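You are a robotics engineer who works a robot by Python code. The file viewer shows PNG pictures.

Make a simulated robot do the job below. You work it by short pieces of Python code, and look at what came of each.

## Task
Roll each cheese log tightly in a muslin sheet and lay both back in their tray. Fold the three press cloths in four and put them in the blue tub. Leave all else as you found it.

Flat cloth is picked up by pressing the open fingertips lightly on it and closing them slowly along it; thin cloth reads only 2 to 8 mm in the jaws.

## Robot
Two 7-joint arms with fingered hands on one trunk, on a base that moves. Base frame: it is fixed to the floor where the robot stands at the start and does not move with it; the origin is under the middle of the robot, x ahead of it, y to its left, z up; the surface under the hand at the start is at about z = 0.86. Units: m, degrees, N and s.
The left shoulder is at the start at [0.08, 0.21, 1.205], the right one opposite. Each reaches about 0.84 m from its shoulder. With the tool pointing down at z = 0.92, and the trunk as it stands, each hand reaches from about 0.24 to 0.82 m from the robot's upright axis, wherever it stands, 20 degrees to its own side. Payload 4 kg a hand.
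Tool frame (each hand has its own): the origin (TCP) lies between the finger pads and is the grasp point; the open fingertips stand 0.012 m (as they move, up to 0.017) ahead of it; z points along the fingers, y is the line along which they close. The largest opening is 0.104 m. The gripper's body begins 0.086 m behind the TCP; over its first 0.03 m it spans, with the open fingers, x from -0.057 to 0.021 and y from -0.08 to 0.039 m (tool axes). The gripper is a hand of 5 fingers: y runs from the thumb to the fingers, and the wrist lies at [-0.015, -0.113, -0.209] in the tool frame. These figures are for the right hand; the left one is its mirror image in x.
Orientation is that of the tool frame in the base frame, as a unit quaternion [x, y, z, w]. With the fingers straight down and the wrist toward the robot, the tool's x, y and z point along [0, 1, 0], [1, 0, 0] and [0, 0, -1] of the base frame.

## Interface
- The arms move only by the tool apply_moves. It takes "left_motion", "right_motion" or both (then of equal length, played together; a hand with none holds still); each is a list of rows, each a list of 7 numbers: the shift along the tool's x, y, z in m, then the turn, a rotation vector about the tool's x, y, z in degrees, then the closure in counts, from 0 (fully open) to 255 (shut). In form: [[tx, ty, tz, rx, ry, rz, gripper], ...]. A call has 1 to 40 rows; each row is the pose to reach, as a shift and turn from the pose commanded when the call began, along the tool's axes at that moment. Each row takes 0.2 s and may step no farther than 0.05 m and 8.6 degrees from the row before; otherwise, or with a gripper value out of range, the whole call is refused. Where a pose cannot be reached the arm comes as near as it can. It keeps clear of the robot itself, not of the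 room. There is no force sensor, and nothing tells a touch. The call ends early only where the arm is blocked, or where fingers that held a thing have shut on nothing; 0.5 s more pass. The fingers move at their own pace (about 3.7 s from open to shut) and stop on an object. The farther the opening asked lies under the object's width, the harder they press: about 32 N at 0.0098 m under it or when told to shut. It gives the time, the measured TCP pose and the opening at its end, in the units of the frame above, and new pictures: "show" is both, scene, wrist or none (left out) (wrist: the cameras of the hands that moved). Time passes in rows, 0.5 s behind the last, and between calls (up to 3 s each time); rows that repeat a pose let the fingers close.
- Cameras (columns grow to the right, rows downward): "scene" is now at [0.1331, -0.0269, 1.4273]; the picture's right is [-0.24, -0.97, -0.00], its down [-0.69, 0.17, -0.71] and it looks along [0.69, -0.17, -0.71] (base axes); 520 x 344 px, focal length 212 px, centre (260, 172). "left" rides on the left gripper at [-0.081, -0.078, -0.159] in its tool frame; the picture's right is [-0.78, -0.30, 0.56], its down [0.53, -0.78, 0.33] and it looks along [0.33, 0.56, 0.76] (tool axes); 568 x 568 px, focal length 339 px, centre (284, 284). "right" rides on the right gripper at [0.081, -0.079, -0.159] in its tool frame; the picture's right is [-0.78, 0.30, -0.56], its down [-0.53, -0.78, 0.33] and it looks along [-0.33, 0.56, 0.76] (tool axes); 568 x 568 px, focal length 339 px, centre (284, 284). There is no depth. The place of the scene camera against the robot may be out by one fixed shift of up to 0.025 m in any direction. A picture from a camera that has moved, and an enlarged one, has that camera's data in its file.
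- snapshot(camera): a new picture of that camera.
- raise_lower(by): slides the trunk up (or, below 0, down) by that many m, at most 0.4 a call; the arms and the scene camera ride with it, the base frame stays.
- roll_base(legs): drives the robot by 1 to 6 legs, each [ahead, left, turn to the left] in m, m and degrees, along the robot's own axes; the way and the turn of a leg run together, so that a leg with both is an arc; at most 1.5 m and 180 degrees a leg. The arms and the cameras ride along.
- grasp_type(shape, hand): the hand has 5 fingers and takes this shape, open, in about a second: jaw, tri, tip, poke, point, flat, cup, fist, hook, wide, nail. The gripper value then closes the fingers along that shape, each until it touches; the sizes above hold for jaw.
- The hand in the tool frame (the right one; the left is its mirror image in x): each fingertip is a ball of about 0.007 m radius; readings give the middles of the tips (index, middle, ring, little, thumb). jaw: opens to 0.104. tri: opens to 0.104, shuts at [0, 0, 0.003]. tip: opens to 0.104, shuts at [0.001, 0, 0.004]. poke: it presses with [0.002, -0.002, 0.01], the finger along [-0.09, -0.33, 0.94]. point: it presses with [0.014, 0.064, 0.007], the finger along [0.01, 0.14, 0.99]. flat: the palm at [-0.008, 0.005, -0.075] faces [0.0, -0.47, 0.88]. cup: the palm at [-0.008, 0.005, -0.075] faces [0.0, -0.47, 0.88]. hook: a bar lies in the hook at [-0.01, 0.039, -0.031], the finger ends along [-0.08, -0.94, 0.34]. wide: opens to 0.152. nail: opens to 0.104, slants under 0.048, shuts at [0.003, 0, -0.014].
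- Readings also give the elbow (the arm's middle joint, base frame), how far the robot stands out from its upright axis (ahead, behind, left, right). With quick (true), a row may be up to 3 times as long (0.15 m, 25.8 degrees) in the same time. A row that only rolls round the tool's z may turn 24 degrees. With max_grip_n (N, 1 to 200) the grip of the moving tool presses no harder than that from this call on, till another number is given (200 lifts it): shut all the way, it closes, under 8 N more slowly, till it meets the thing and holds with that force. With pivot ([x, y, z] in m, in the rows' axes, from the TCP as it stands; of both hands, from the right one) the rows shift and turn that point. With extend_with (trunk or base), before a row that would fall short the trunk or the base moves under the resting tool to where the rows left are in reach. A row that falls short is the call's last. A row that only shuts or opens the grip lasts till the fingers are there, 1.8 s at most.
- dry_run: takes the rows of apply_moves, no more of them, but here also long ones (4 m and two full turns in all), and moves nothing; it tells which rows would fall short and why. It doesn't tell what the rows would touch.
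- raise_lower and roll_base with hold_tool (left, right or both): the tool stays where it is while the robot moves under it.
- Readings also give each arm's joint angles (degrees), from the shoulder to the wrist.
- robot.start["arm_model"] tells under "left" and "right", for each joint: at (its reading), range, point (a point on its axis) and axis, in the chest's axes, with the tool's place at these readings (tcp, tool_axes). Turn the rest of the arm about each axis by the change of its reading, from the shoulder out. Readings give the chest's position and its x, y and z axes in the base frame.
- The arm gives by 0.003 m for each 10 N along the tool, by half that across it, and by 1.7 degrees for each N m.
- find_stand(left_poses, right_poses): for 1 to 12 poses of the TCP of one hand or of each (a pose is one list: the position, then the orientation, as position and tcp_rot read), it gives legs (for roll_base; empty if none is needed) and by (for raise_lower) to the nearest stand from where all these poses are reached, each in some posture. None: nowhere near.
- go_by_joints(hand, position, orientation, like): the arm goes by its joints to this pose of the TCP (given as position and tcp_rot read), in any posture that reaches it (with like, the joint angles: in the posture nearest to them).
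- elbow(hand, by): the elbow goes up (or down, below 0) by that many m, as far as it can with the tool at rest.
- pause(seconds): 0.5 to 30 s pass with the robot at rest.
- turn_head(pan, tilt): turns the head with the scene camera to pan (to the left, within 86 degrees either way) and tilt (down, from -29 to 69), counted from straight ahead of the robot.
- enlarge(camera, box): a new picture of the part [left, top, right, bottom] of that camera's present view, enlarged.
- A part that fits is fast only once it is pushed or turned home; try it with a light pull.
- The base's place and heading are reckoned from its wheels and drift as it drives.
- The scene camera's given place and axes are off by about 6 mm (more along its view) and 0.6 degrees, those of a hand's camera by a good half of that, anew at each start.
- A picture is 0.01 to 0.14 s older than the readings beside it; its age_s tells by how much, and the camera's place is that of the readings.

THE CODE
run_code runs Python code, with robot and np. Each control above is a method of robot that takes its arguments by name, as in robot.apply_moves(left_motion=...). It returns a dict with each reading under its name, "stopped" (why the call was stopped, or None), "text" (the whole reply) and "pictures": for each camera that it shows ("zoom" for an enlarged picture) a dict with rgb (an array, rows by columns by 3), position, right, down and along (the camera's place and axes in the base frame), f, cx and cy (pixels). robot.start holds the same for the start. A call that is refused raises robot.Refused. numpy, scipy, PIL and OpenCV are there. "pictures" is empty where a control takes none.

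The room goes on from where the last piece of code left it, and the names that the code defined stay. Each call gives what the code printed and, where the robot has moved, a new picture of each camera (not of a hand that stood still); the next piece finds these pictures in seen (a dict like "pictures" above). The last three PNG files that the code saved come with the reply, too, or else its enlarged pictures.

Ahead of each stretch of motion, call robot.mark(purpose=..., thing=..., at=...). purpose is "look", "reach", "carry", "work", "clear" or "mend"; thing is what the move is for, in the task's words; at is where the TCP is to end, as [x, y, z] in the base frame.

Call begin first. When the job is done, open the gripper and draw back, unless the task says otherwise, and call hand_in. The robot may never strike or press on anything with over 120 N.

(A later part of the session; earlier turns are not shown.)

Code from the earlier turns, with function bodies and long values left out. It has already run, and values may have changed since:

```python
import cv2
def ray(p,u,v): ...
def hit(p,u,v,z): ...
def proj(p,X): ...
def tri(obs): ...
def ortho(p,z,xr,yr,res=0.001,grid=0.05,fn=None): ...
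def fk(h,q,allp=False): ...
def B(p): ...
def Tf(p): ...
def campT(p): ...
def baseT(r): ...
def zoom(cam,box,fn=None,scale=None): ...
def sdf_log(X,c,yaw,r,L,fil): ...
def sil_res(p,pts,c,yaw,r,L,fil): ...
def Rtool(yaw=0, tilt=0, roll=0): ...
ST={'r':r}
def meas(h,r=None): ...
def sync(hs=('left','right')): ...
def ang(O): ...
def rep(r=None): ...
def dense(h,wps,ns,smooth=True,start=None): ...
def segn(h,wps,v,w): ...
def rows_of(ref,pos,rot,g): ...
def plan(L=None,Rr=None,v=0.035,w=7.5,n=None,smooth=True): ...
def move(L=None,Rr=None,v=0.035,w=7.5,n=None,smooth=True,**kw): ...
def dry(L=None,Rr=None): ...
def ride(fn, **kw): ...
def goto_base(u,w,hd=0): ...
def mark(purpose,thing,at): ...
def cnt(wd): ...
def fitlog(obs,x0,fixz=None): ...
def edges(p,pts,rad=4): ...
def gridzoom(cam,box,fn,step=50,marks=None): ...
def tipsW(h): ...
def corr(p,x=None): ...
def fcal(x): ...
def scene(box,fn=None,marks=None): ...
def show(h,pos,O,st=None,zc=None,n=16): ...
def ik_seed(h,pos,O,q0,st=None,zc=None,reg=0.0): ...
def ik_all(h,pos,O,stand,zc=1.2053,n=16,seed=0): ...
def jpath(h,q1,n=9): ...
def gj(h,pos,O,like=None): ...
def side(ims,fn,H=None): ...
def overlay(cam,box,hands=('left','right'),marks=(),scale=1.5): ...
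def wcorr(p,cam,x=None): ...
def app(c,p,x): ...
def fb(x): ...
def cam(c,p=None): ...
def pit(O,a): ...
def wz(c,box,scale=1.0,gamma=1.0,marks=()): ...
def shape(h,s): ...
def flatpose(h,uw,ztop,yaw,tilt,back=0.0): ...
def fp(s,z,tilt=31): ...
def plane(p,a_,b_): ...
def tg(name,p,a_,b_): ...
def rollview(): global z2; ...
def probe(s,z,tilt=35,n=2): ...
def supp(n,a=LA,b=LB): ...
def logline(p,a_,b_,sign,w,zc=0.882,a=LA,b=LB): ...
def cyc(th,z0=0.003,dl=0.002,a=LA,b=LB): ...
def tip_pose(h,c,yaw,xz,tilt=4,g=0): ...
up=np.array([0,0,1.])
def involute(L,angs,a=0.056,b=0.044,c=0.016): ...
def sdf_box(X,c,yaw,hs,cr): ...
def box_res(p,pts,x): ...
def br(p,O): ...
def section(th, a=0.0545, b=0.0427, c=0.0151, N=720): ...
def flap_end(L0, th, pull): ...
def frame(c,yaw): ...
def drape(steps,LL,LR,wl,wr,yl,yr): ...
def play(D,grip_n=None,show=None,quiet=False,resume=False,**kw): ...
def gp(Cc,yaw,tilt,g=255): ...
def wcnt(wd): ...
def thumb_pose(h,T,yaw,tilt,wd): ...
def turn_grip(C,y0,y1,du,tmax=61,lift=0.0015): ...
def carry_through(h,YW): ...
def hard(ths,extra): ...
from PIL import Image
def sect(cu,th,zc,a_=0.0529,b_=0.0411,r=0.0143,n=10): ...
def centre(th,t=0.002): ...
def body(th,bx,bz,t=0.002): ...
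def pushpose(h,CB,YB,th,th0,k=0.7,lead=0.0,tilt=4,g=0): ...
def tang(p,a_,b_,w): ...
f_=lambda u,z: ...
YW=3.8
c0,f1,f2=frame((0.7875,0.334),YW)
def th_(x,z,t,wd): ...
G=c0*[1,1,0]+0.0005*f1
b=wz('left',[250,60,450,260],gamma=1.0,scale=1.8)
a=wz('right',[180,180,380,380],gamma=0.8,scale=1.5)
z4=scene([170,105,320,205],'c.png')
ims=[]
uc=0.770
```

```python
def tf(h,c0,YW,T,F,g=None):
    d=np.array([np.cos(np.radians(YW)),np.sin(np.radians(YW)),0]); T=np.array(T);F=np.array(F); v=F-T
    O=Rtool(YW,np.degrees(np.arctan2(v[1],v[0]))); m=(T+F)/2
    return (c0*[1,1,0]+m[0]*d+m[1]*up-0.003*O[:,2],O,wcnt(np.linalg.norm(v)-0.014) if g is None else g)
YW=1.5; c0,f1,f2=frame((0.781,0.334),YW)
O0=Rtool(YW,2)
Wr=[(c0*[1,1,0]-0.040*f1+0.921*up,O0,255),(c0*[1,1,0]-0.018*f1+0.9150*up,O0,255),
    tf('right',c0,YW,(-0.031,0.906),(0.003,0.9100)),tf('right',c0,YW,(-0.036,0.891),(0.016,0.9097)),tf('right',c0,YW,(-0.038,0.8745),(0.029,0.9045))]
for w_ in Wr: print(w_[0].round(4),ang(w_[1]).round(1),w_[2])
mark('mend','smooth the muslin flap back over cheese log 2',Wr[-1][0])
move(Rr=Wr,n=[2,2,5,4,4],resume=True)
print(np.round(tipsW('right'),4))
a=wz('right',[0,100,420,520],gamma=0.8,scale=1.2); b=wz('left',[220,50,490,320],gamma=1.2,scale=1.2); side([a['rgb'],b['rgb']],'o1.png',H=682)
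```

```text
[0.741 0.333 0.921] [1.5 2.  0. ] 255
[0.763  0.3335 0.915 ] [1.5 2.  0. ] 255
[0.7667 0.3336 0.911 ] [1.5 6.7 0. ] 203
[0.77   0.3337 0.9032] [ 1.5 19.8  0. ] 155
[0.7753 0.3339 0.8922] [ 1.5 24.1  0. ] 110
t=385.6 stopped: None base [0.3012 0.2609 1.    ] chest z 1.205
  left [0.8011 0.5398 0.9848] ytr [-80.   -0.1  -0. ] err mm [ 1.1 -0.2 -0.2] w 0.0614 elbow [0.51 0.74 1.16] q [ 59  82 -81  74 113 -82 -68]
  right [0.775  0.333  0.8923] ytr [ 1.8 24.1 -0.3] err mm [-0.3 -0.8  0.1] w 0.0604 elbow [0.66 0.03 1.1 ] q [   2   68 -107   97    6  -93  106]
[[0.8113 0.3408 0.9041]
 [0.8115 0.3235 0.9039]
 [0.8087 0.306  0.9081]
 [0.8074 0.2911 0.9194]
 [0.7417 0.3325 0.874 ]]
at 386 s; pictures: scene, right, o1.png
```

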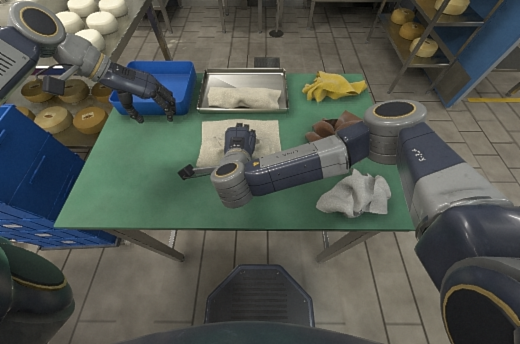

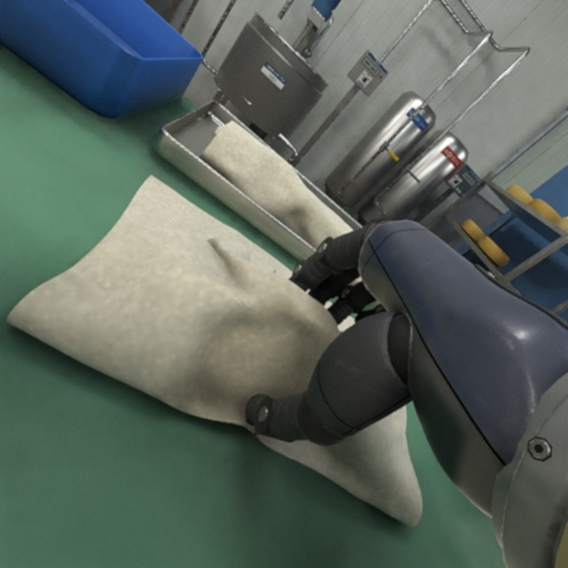

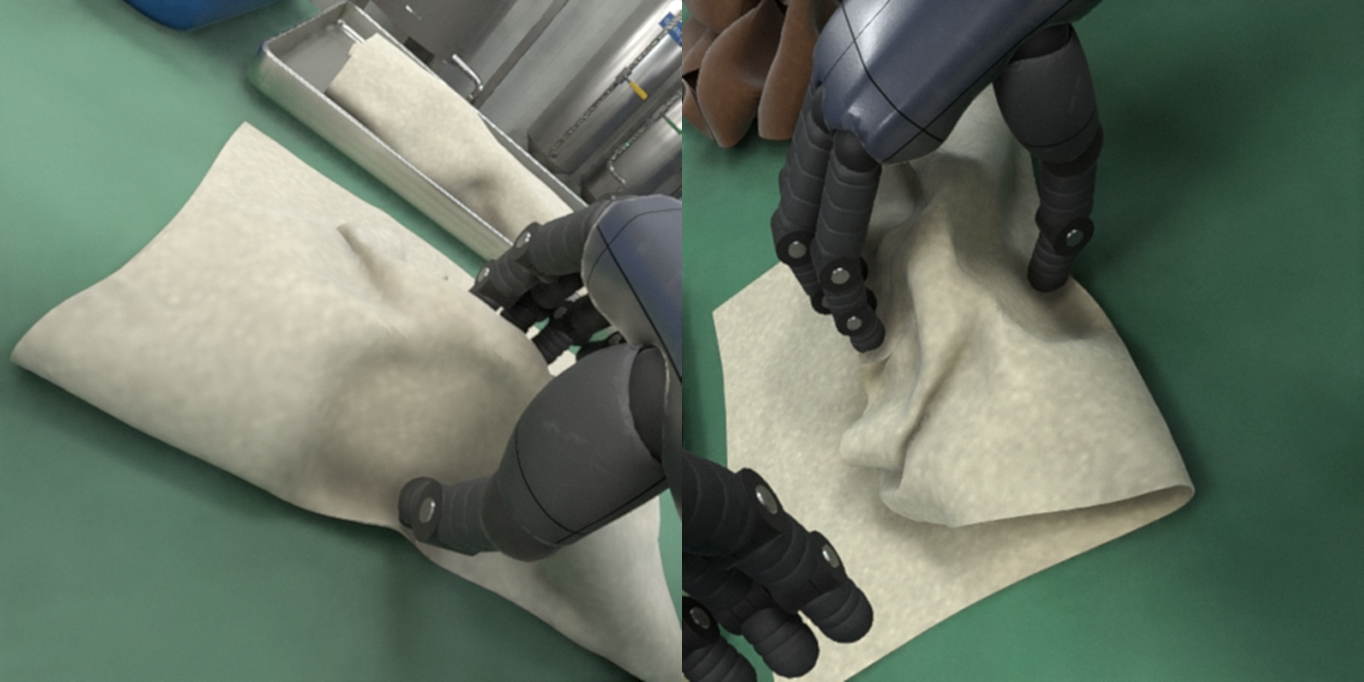

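```python
b=wz('left',[260,100,420,280],gamma=1.1,scale=1.8); im=b['rgb'].copy()
for w_ in (0.34,0.405):
    S=sect(0.781-(w_-0.33)*0.02,0,0.8825); X=np.stack([S[:,0],np.full(len(S),w_),S[:,1]],1)
    cv2.polylines(im,[proj(b,X).astype(np.int32)],True,(255,0,0),1,cv2.LINE_AA)
Image.fromarray(im).save('b.png')
a=wz('right',[130,150,360,380],gamma=0.8,scale=1.5); Image.fromarray(a['rgb']).save('a.png')
z4=scene([180,105,300,185],'c.png')
```

```text
at 386 s; pictures: b.png, a.png, c.png
```

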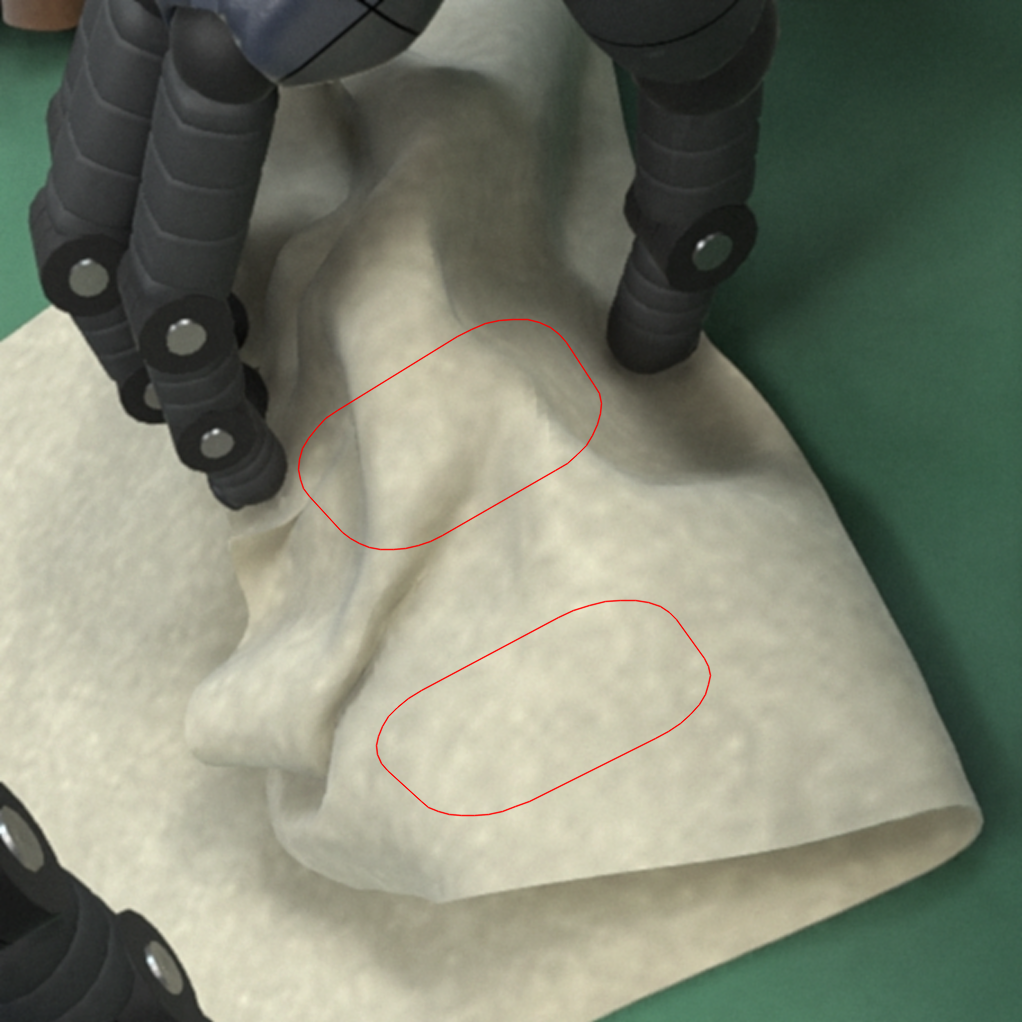

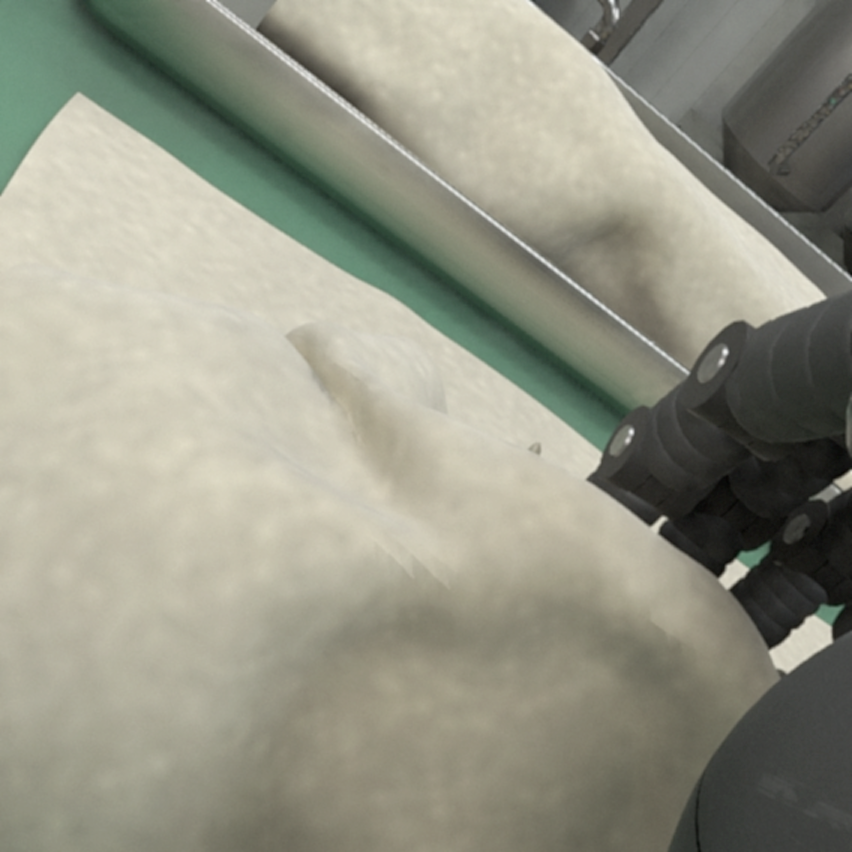

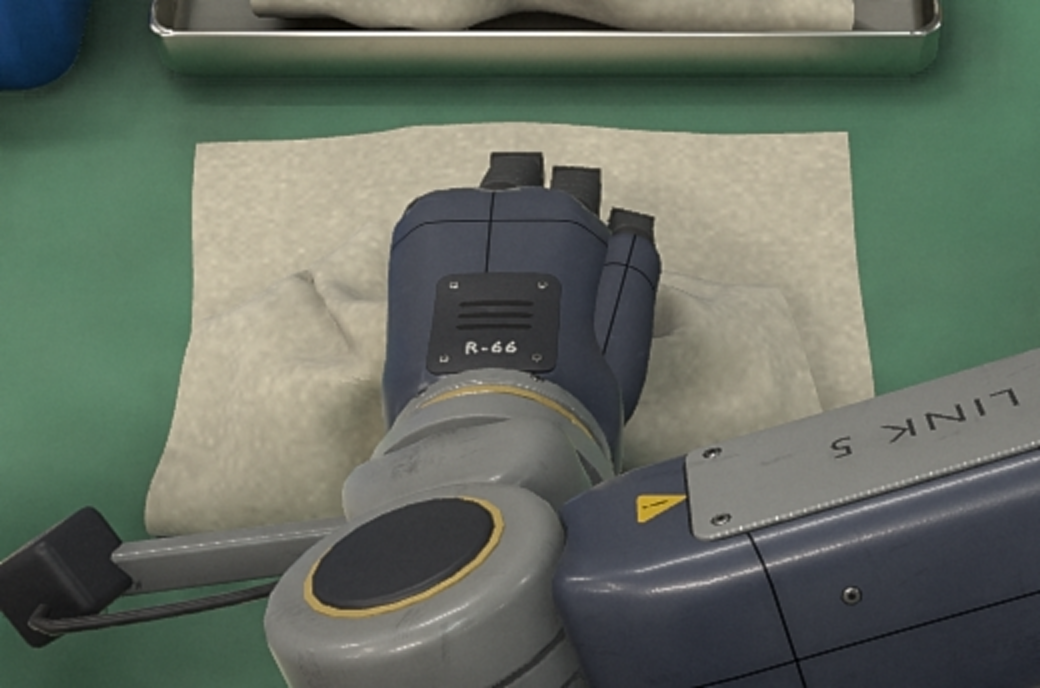

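```python
Wr=[tf('right',c0,YW,(-0.0345,0.8735),(0.0300,0.9030),255)]
move(Rr=Wr,n=[2],grip_n=4,resume=True); print(np.round(tipsW('right'),4))
Wr=[tf('right',c0,YW,(-0.0345,0.8740),(0.0345,0.8920),255),tf('right',c0,YW,(-0.0345,0.8750),(0.0345,0.8795),255)]
move(Rr=Wr,n=[3,3],grip_n=4,resume=True); print(np.round(tipsW('right'),4))
a=wz('right',[0,100,420,520],gamma=0.8,scale=1.2); b=wz('left',[250,90,440,290],gamma=1.2,scale=1.2); side([a['rgb'],b['rgb']],'o1.png',H=682)
```

```text
t=386.5 stopped: None base [0.3012 0.2609 0.9   ] chest z 1.205
  left [0.8008 0.5397 0.9848] ytr [-80.   -0.1   0.1] err mm [ 0.8 -0.3 -0.2] w 0.0614 elbow [0.51 0.74 1.16] q [ 59  82 -81  74 113 -82 -68]
  right [0.7775 0.333  0.8934] ytr [ 1.7 25.  -0.1] err mm [-0.  -0.9  2.4] w 0.0524 elbow [0.66 0.03 1.1 ] q [   2   68 -108   96    6  -92  107]
[[0.8089 0.3404 0.9037]
 [0.8097 0.3222 0.9037]
 [0.8047 0.3059 0.9043]
 [0.7986 0.2917 0.9156]
 [0.7467 0.3324 0.876 ]]
t=388.1 stopped: None base [0.3012 0.2609 1.    ] chest z 1.206
  left [0.8011 0.5396 0.9848] ytr [-80.   -0.1  -0. ] err mm [ 1.1 -0.4 -0.2] w 0.0614 elbow [0.51 0.74 1.16] q [ 59  82 -81  74 113 -82 -68]
  right [0.7814 0.3335 0.882 ] ytr [ 1.4  3.9 -0. ] err mm [ 0.6 -0.5  1.8] w 0.0536 elbow [0.66 0.01 1.11] q [  4  70 -96  90  29 -84  92]
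[[0.8158 0.3398 0.8798]
 [0.8163 0.323  0.8808]
 [0.8148 0.3072 0.8837]
 [0.8119 0.2918 0.8964]
 [0.7464 0.3331 0.8768]]
at 388 s; pictures: scene, right, o1.png
```

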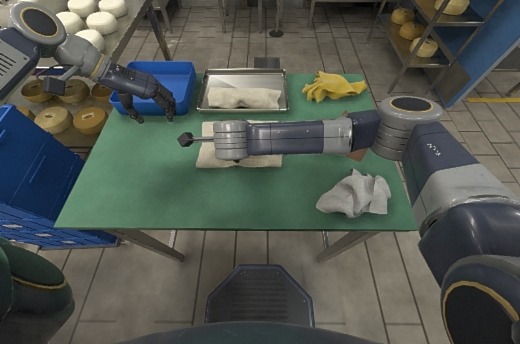

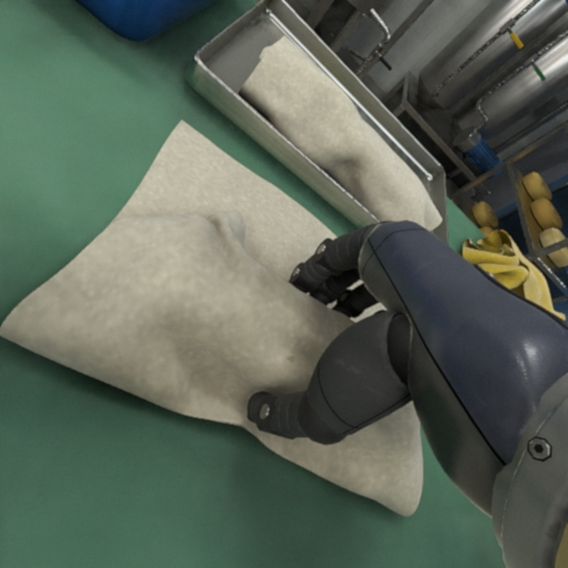

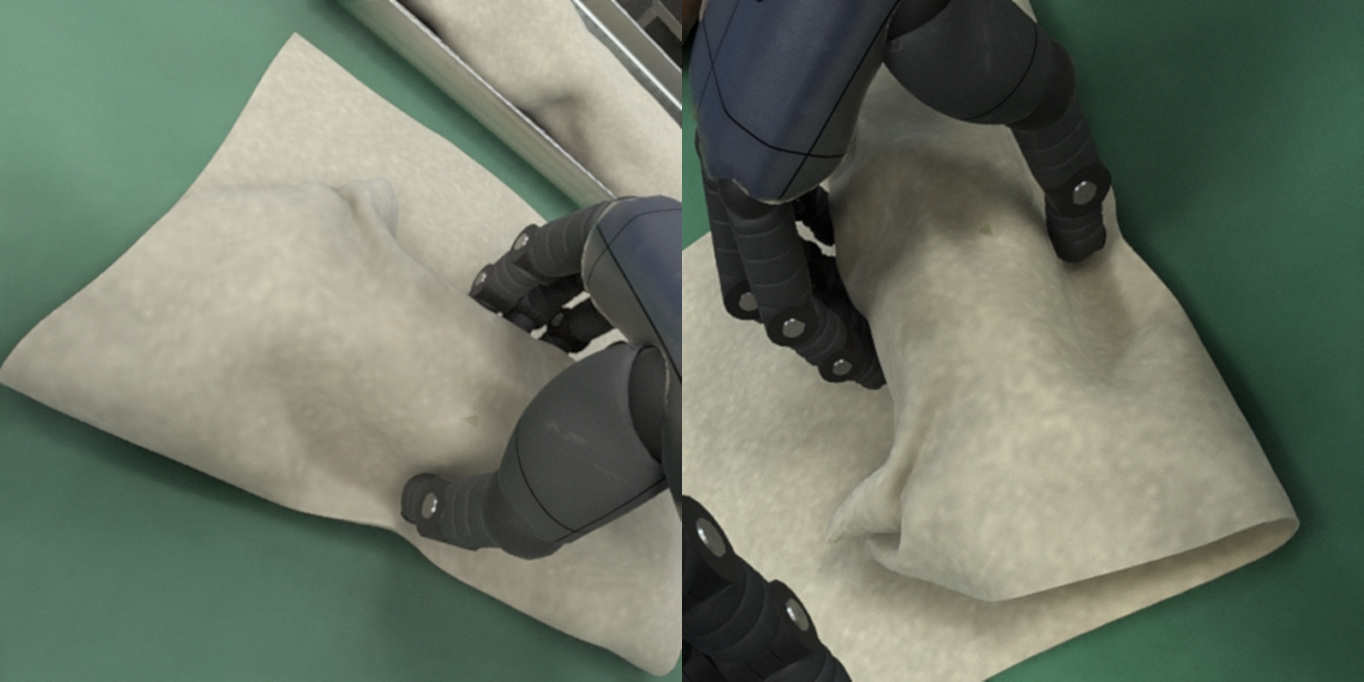

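```python
G=c0*[1,1,0]; z0=0.8773
mark('work','roll cheese log 2 in its muslin',(0.692,0.331,0.881))
move(Rr=[gp(G+(z0+0.0005)*up,YW,3.7)],n=[1],grip_n=16,quiet=True); print(ST['r']['right_width'])
move(Rr=[gp(G-0.003*f1+(z0+0.010)*up,YW,3.7),gp(G-0.050*f1+(z0+0.015)*up,YW,3.7),gp(G-0.094*f1+(z0+0.012)*up,YW,3.7)],n=[2,3,3])
print(np.round(tipsW('right'),4))
a=wz('right',[0,100,420,520],gamma=0.8,scale=1.2); b=wz('left',[280,40,540,300],gamma=1.2,scale=1.2); side([a['rgb'],b['rgb']],'o1.png',H=682)
```

```text
0.052
t=391.5 stopped: None base [0.3012 0.2609 1.    ] chest z 1.207
  left [0.8012 0.5398 0.9847] ytr [-80.   -0.1  -0. ] err mm [ 1.2 -0.2 -0.3] w 0.0614 elbow [0.51 0.74 1.16] q [ 59  82 -81  74 113 -82 -68]
  right [0.6864 0.3307 0.8922] ytr [1.4 3.7 0.2] err mm [-0.4 -0.8 -0.1] w 0.0513 elbow [0.66 0.03 1.1 ] q [  1  68 -98 105  27 -99 103]
[[0.7208 0.337  0.8899]
 [0.72   0.3194 0.8903]
 [0.7194 0.3031 0.8942]
 [0.7155 0.289  0.9055]
 [0.6518 0.3315 0.8871]]
at 392 s; pictures: scene, right, o1.png
```

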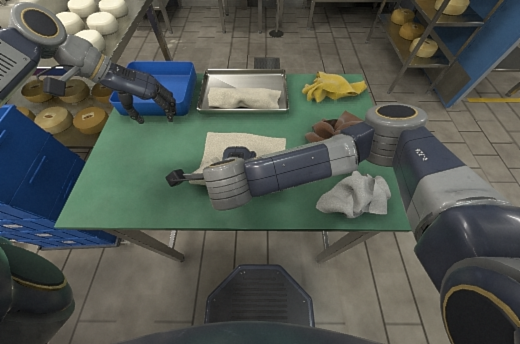

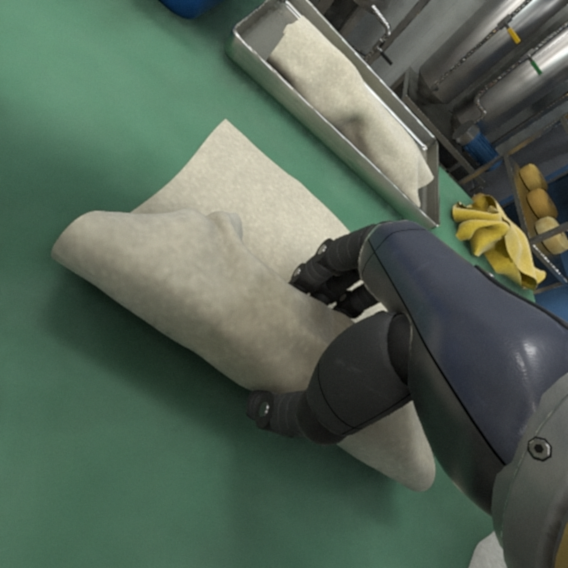

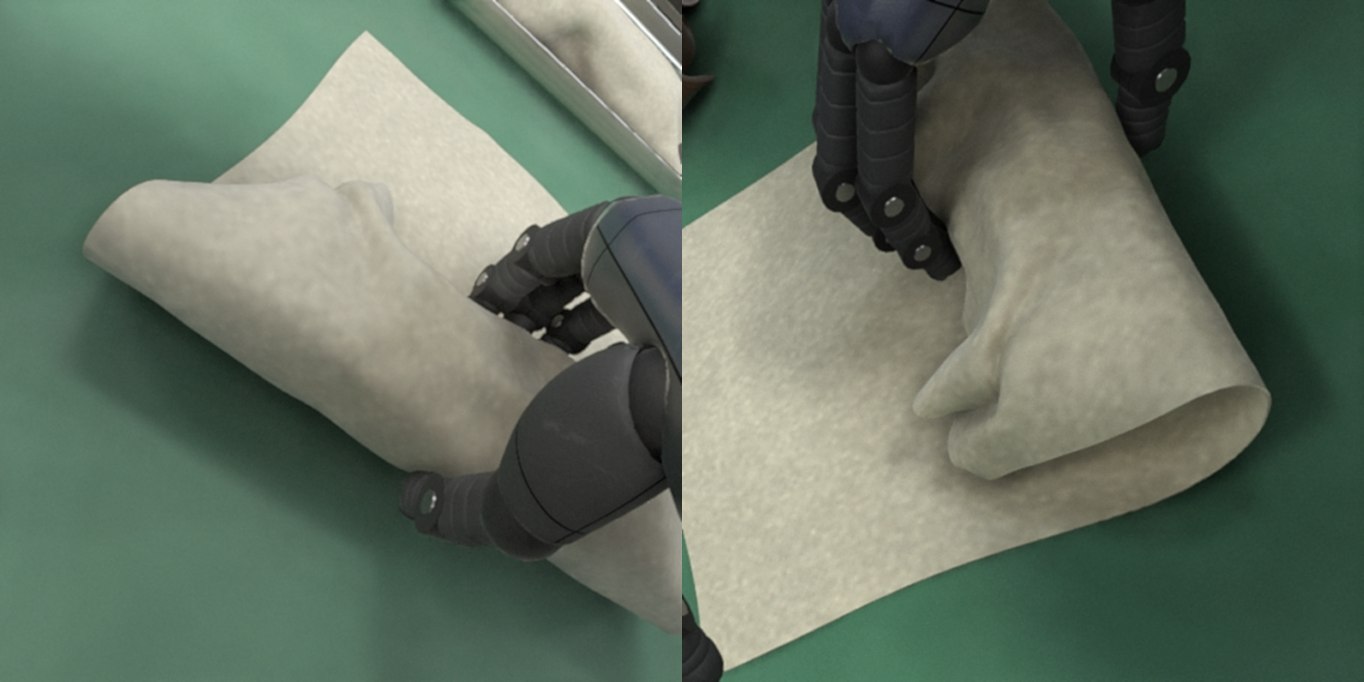

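```python
z4=scene([180,115,300,195],'c.png')
ortho(z4,0.862,(0.62,0.90),(0.16,0.50),res=0.0005,grid=0.02,fn='a.png')
print(hit(b,42,672,0.861),hit(b,240,582,0.861),hit(b,480,503,0.862),hit(a,365,31,0.861),hit(a,215,182,0.862))
print('tip',tri([(b,232,410),(a,385,184)]))
b2=wz('left',[330,110,520,260],gamma=1.0,scale=1.8); im=b2['rgb'].copy()
for w_ in (0.34,0.405):
    S=sect(0.6865-(w_-0.33)*0.02,0,0.8935); X=np.stack([S[:,0],np.full(len(S),w_),S[:,1]],1)
    cv2.polylines(im,[proj(b2,X).astype(np.int32)],True,(255,0,0),1,cv2.LINE_AA)
Image.fromarray(im).save('b.png')
```

```text
[0.8563 0.4408 0.861 ] [0.7721 0.44   0.861 ] [0.6942 0.4497 0.862 ] [0.8604 0.4374 0.861 ] [0.7248 0.4415 0.862 ]
tip (array([0.7501, 0.392 , 0.8894]), [array([-1.2, -0.7]), array([-1.1,  0.2])])
at 392 s; pictures: c.png, a.png, b.png
```

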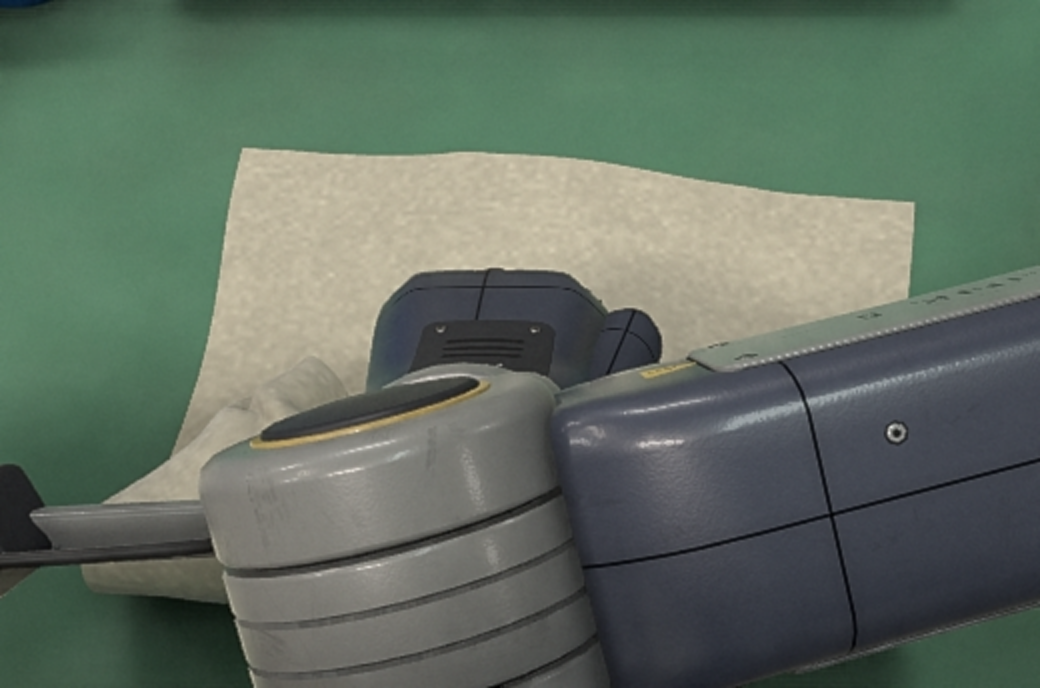

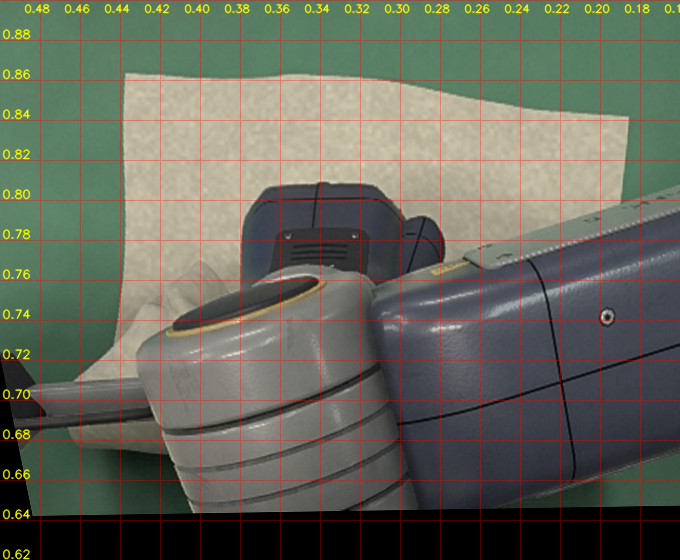

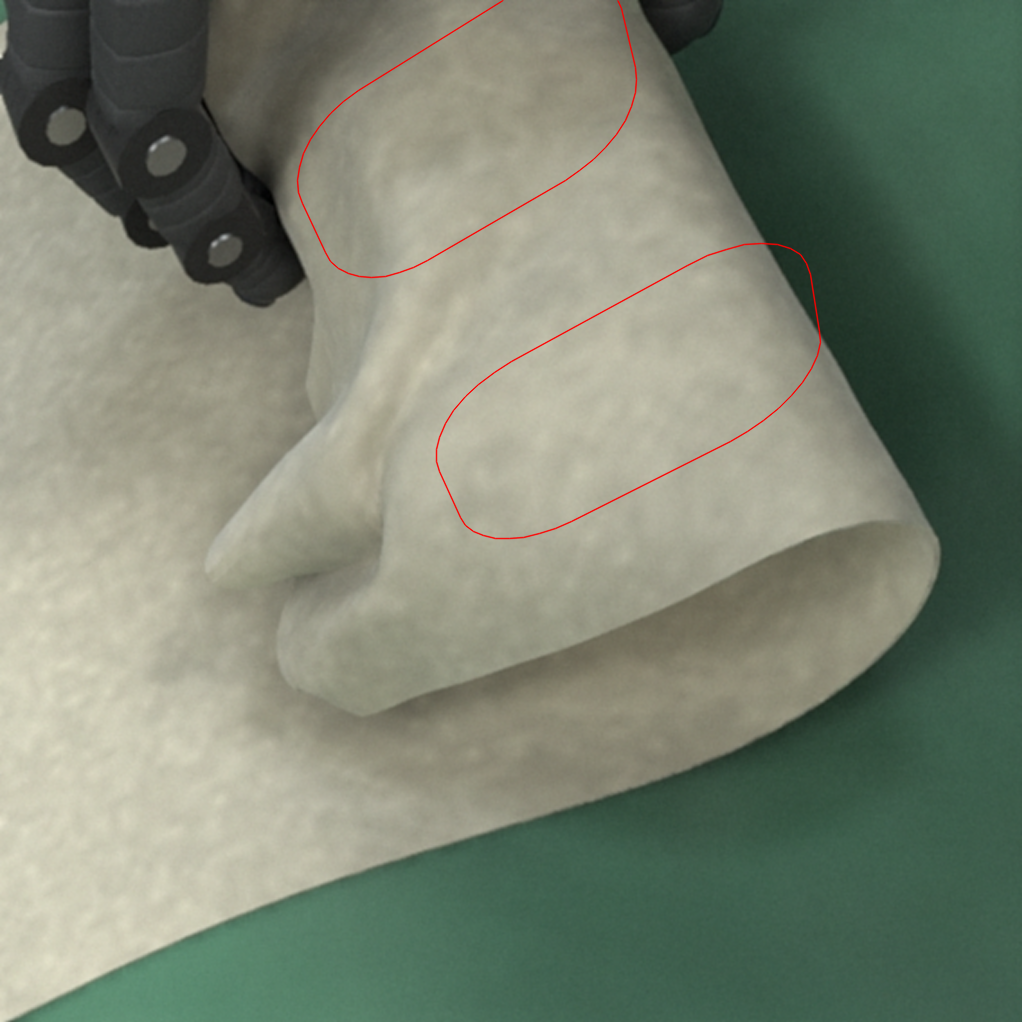

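```python
G1=G-0.091*f1
move(Rr=[gp(G1+(z0+0.0012)*up,YW,3.7)],n=[3],quiet=True); print(meas('right')[0],np.round(tipsW('right')[0],4))
YW=-3.5; c0,f1,f2=frame((0.6865,0.294),YW); cm,_,_=frame((0.6895,0.330),YW)
Wr=[tf('right',cm,0,(-0.039,0.876),(0.040,0.8815)),tf('right',(c0+cm)/2,-2,(-0.040,0.875),(0.040,0.893)),tf('right',c0,YW,(-0.039,0.8725),(0.036,0.9035))]
move(Rr=Wr,n=[3,2,2],resume=True)
print(np.round(tipsW('right'),4))
a=wz('right',[0,100,420,520],gamma=0.8,scale=1.2); b=wz('left',[280,40,540,300],gamma=1.2,scale=1.2); side([a['rgb'],b['rgb']],'o1.png',H=682)
```

```text
[0.6897 0.3307 0.8819] [0.7237 0.3368 0.8803]
t=395.0 stopped: None base [0.3012 0.2609 1.    ] chest z 1.206
  left [0.8012 0.5397 0.9847] ytr [-80.   -0.1  -0. ] err mm [ 1.2 -0.3 -0.3] w 0.0614 elbow [0.51 0.74 1.16] q [ 59  82 -81  74 113 -82 -68]
  right [0.6835 0.2935 0.8908] ytr [-3.4 22.3  0.2] err mm [-0.3 -0.7  0. ] w 0.0673 elbow [0.66 0.04 1.09] q [   0   65 -113  110    7 -112  118]
[[0.722  0.2975 0.902 ]
 [0.7228 0.2796 0.9027]
 [0.7202 0.2629 0.9053]
 [0.7148 0.2494 0.9173]
 [0.6461 0.2956 0.8725]]
at 395 s; pictures: scene, right, o1.png
```

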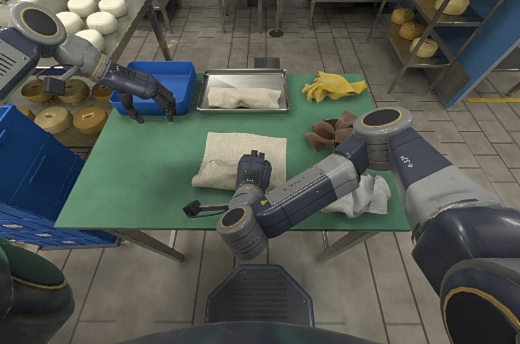

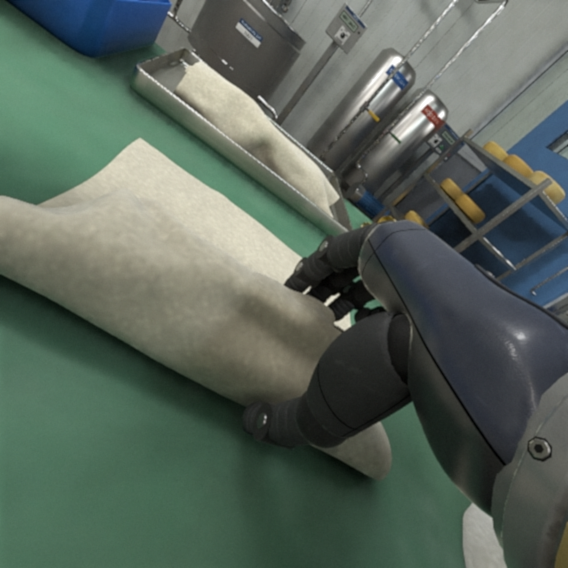

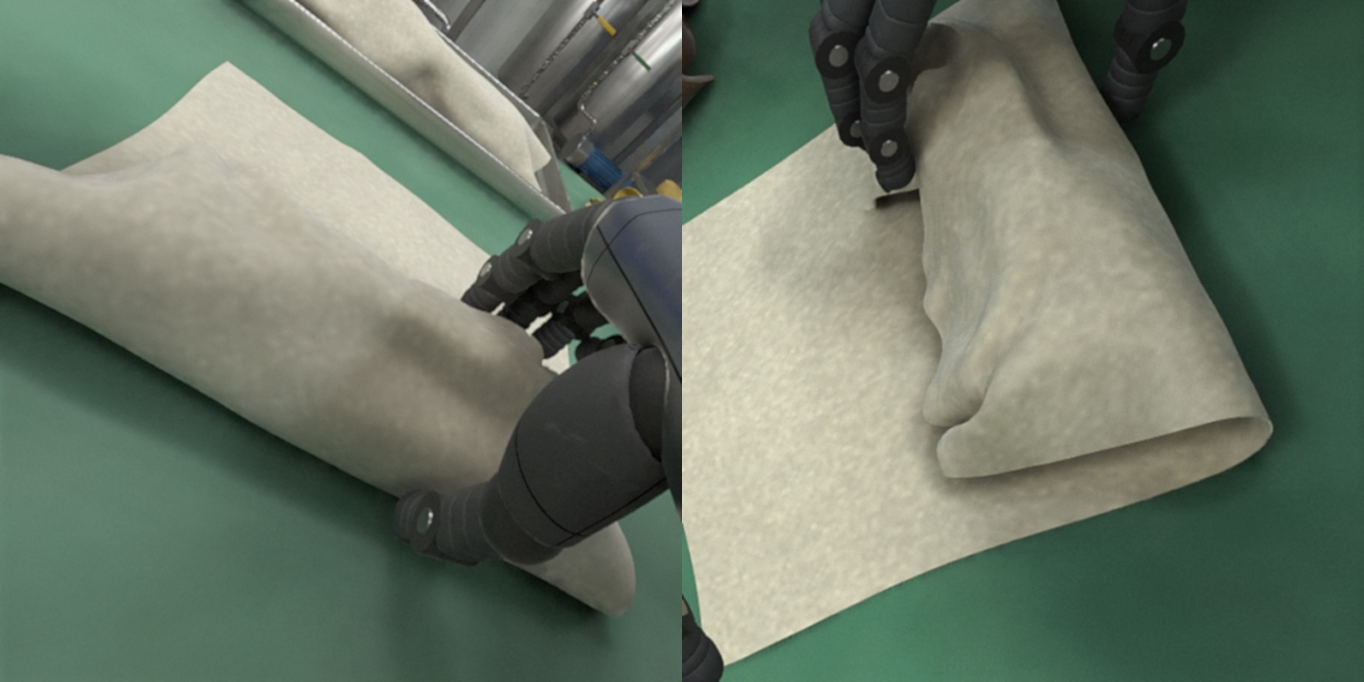

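```python
b2=wz('left',[320,50,520,250],gamma=1.0,scale=1.8); im=b2['rgb'].copy()
for w_ in (0.297,0.35,0.405):
    S=sect(0.6865+(w_-0.294)*0.065,0,0.8825); X=np.stack([S[:,0],np.full(len(S),w_),S[:,1]],1)
    cv2.polylines(im,[proj(b2,X).astype(np.int32)],True,(255,0,0),1,cv2.LINE_AA)
Image.fromarray(im).save('b.png')
z4=scene([180,125,300,205],'c.png')
```

```text
at 395 s; pictures: b.png, c.png
```

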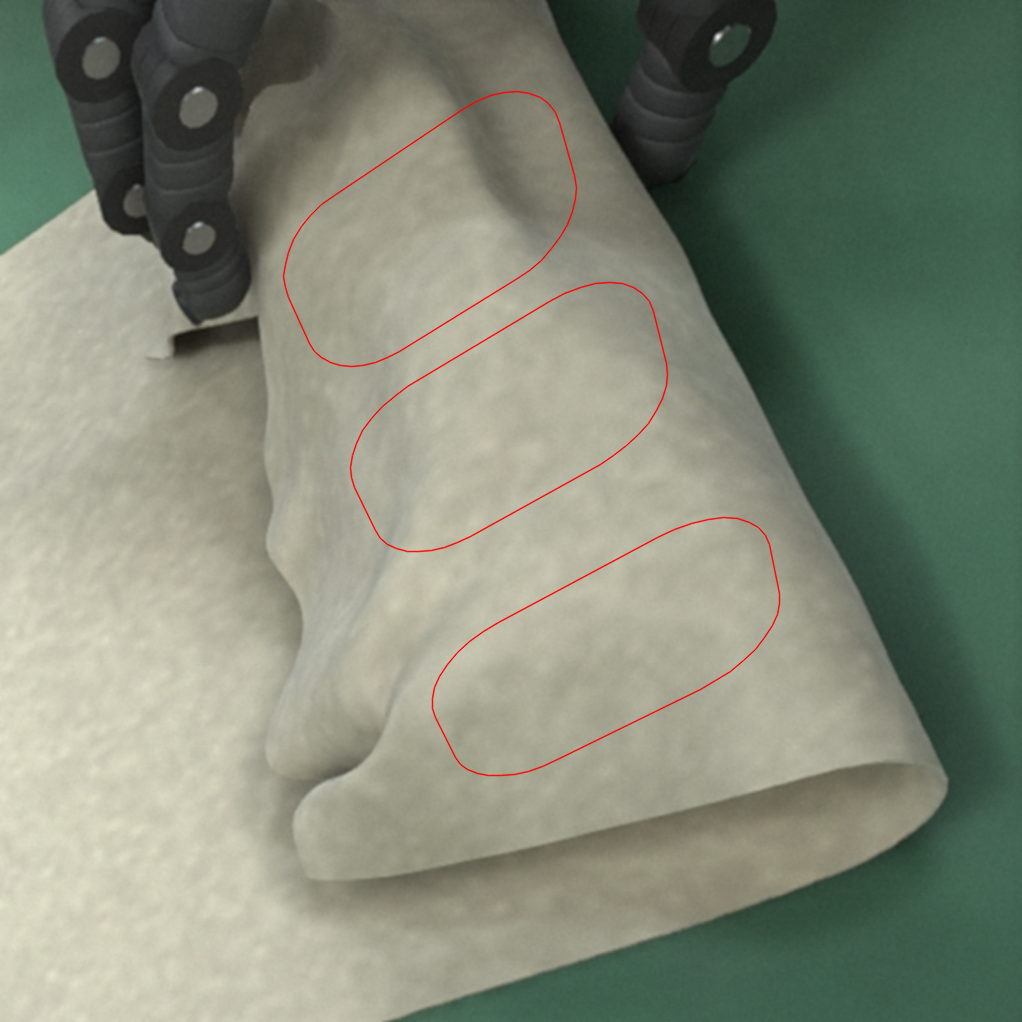

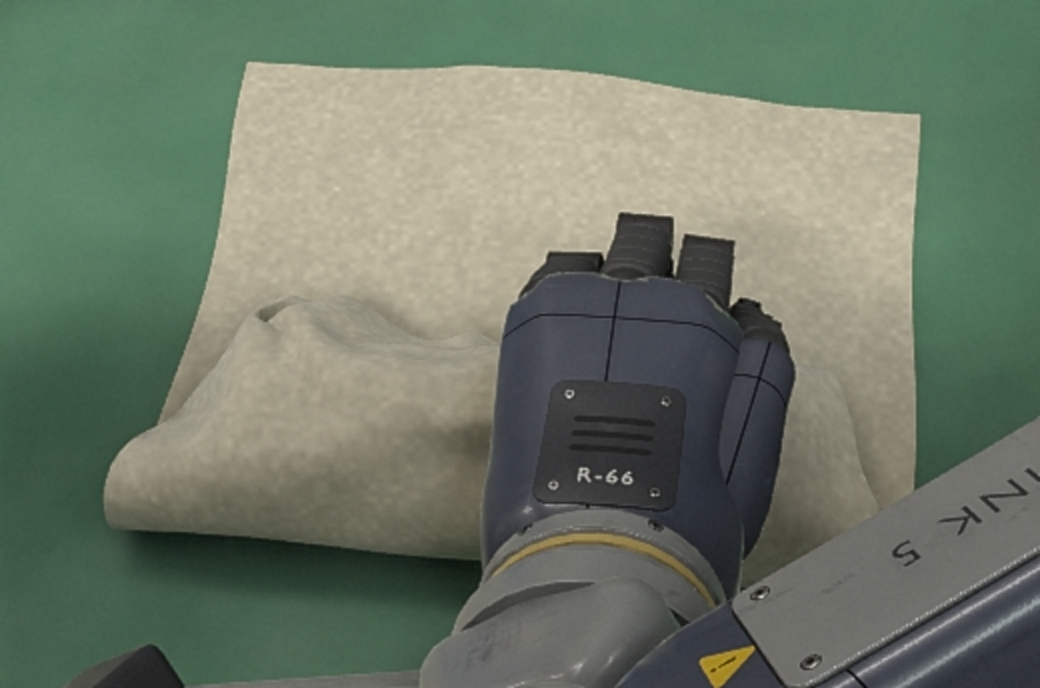

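```python
G=c0*[1,1,0]
def turnpath(G,YW,zg,tmax=68,t0=25,back=0.0,tl=0.001,y1=None):
    f1=np.array([np.cos(np.radians(YW)),np.sin(np.radians(YW)),0]); y1=YW if y1 is None else y1
    return [gp(G+(centre(t,tl)[0]-back*t/tmax)*f1+(zg+centre(t,tl)[1]-centre(0,tl)[1]+0.002*(t/tmax)**2)*up,YW+(y1-YW)*t/tmax,t0-t) for t in np.linspace(0,tmax,6)[1:]]
Wg=[gp(G+0.8865*up,YW,25,wcnt(0.058)),gp(G+0.8852*up,YW,25,255)]
Wt=turnpath(G,YW,0.8848)
dry(Rr=Wg+Wt)
mark('work','roll cheese log 2 in its muslin',Wt[-1][0])
move(Rr=Wg,n=[3,1],grip_n=14); print(np.round(tipsW('right'),4))
T_=tipsW('right'); d_=np.linalg.norm(((T_[0]+T_[1])/2-T_[4])[[0,2]]); print(d_)
if 0.067<d_<0.077:
    move(Rr=Wt,n=[2]*5); print(np.round(tipsW('right'),4))
b2=wz('left',[290,60,520,290],gamma=1.0,scale=1.4); z4=scene([180,115,300,195]); side([b2['rgb'],z4['rgb']],'o1.png',H=688)
```

```text
every row is in reach
right fingertips at the last pose, as now bent (base frame): [[0.735, -0.322, 0.866], [0.723, -0.334, 0.865], [0.712, -0.348, 0.868], [0.707, -0.363, 0.877], [0.692, -0.282, 0.923]]
t=396.3 stopped: None base [0.3012 0.2609 0.9   ] chest z 1.206
  left [0.8011 0.5397 0.9846] ytr [-80.   -0.1  -0. ] err mm [ 1.1 -0.3 -0.4] w 0.0614 elbow [0.51 0.74 1.16] q [ 59  82 -81  74 113 -82 -68]
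  right [0.6842 0.2931 0.8892] ytr [-3.4 24.7 -0.2] err mm [-1.  -1.   1.3] w 0.0547 elbow [0.66 0.05 1.09] q [  -2   65 -115  109    6 -113  120]
[[0.7186 0.2974 0.9001]
 [0.7173 0.281  0.9   ]
 [0.7135 0.2636 0.9033]
 [0.7053 0.2497 0.914 ]
 [0.6543 0.2951 0.8719]]
0.06959629672496871
t=398.9 stopped: None base [0.3012 0.2609 1.    ] chest z 1.206
  left [0.801  0.5397 0.985 ] ytr [-80.   -0.1   0.1] err mm [ 1.  -0.3  0. ] w 0.0614 elbow [0.51 0.74 1.16] q [ 59  82 -81  74 113 -82 -68]
  right [0.7193 0.2917 0.8971] ytr [ -3.3 -43.    0.1] err mm [-0.7 -0.2  0.7] w 0.0532 elbow [ 0.66 -0.    1.09] q [  8  68 -77  74  71 -98  67]
[[0.7427 0.2967 0.8697]
 [0.7412 0.2794 0.8716]
 [0.7409 0.2639 0.874 ]
 [0.7485 0.2479 0.8846]
 [0.6925 0.2947 0.9187]]
at 399 s; pictures: scene, right, o1.png
```

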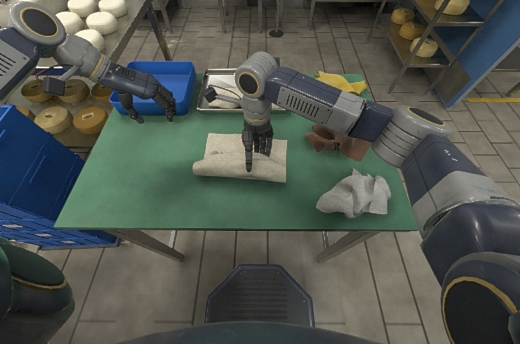

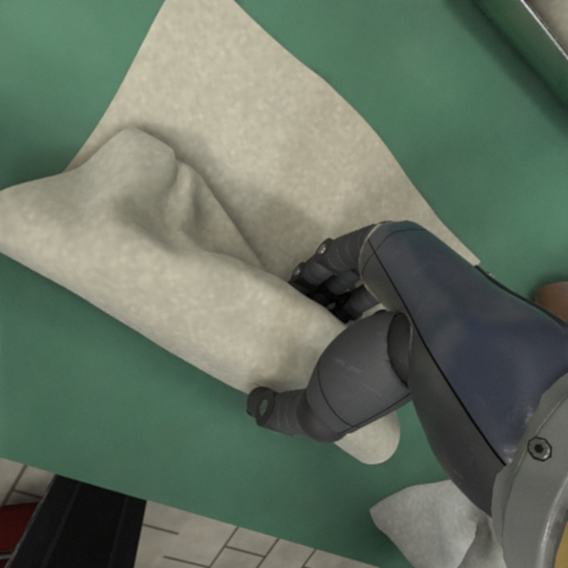

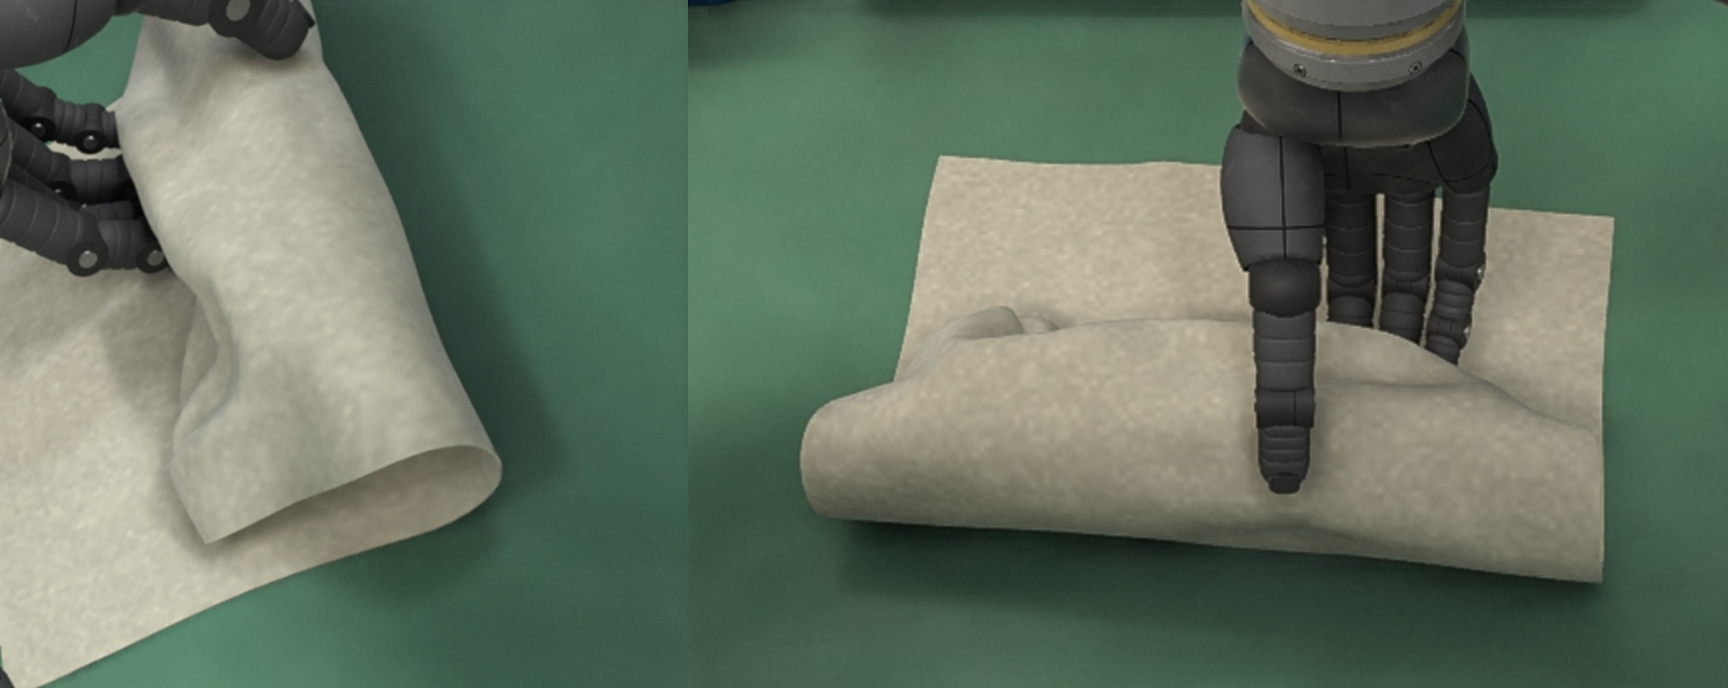

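```python
a=wz('right',[0,90,330,420],gamma=0.8,scale=1.6); Image.fromarray(a['rgb']).save('a.png')
b=wz('left',[300,100,490,290],gamma=1.0,scale=1.6); im=b['rgb'].copy()
for w_ in (0.297,0.35,0.40):
    S=sect(0.7175+(w_-0.294)*0.06,60,0.8905); X=np.stack([S[:,0],np.full(len(S),w_),S[:,1]],1)
    cv2.polylines(im,[proj(b,X).astype(np.int32)],True,(255,0,0),1,cv2.LINE_AA)
Image.fromarray(im).save('b.png')
pr=cam('right'); pl=cam('left')
print(tri([(b2,206*795/688,543*795/688),(pr,124,127)]), b2['rgb'].shape)
print('near',logline(pr,(100,313),(235,388),-1,0.34,zc=0.89,a=0.05,b=0.055))
print([hit(pr,*uv,0.868).round(3) for uv in [(135,128),(175,152),(200,178),(235,225),(265,270)]])
```

```text
(array([0.7734, 0.4206, 0.8725]), [array([ 3.3, -2.4]), array([ 0.5, -2.3])]) (795, 795, 3)
near (np.float64(0.7163), np.float64(-4.3))
[array([0.775, 0.417, 0.868]), array([0.776, 0.395, 0.868]), array([0.772, 0.378, 0.868]), array([0.761, 0.348, 0.868]), array([0.748, 0.318, 0.868])]
at 400 s; pictures: a.png, b.png
```

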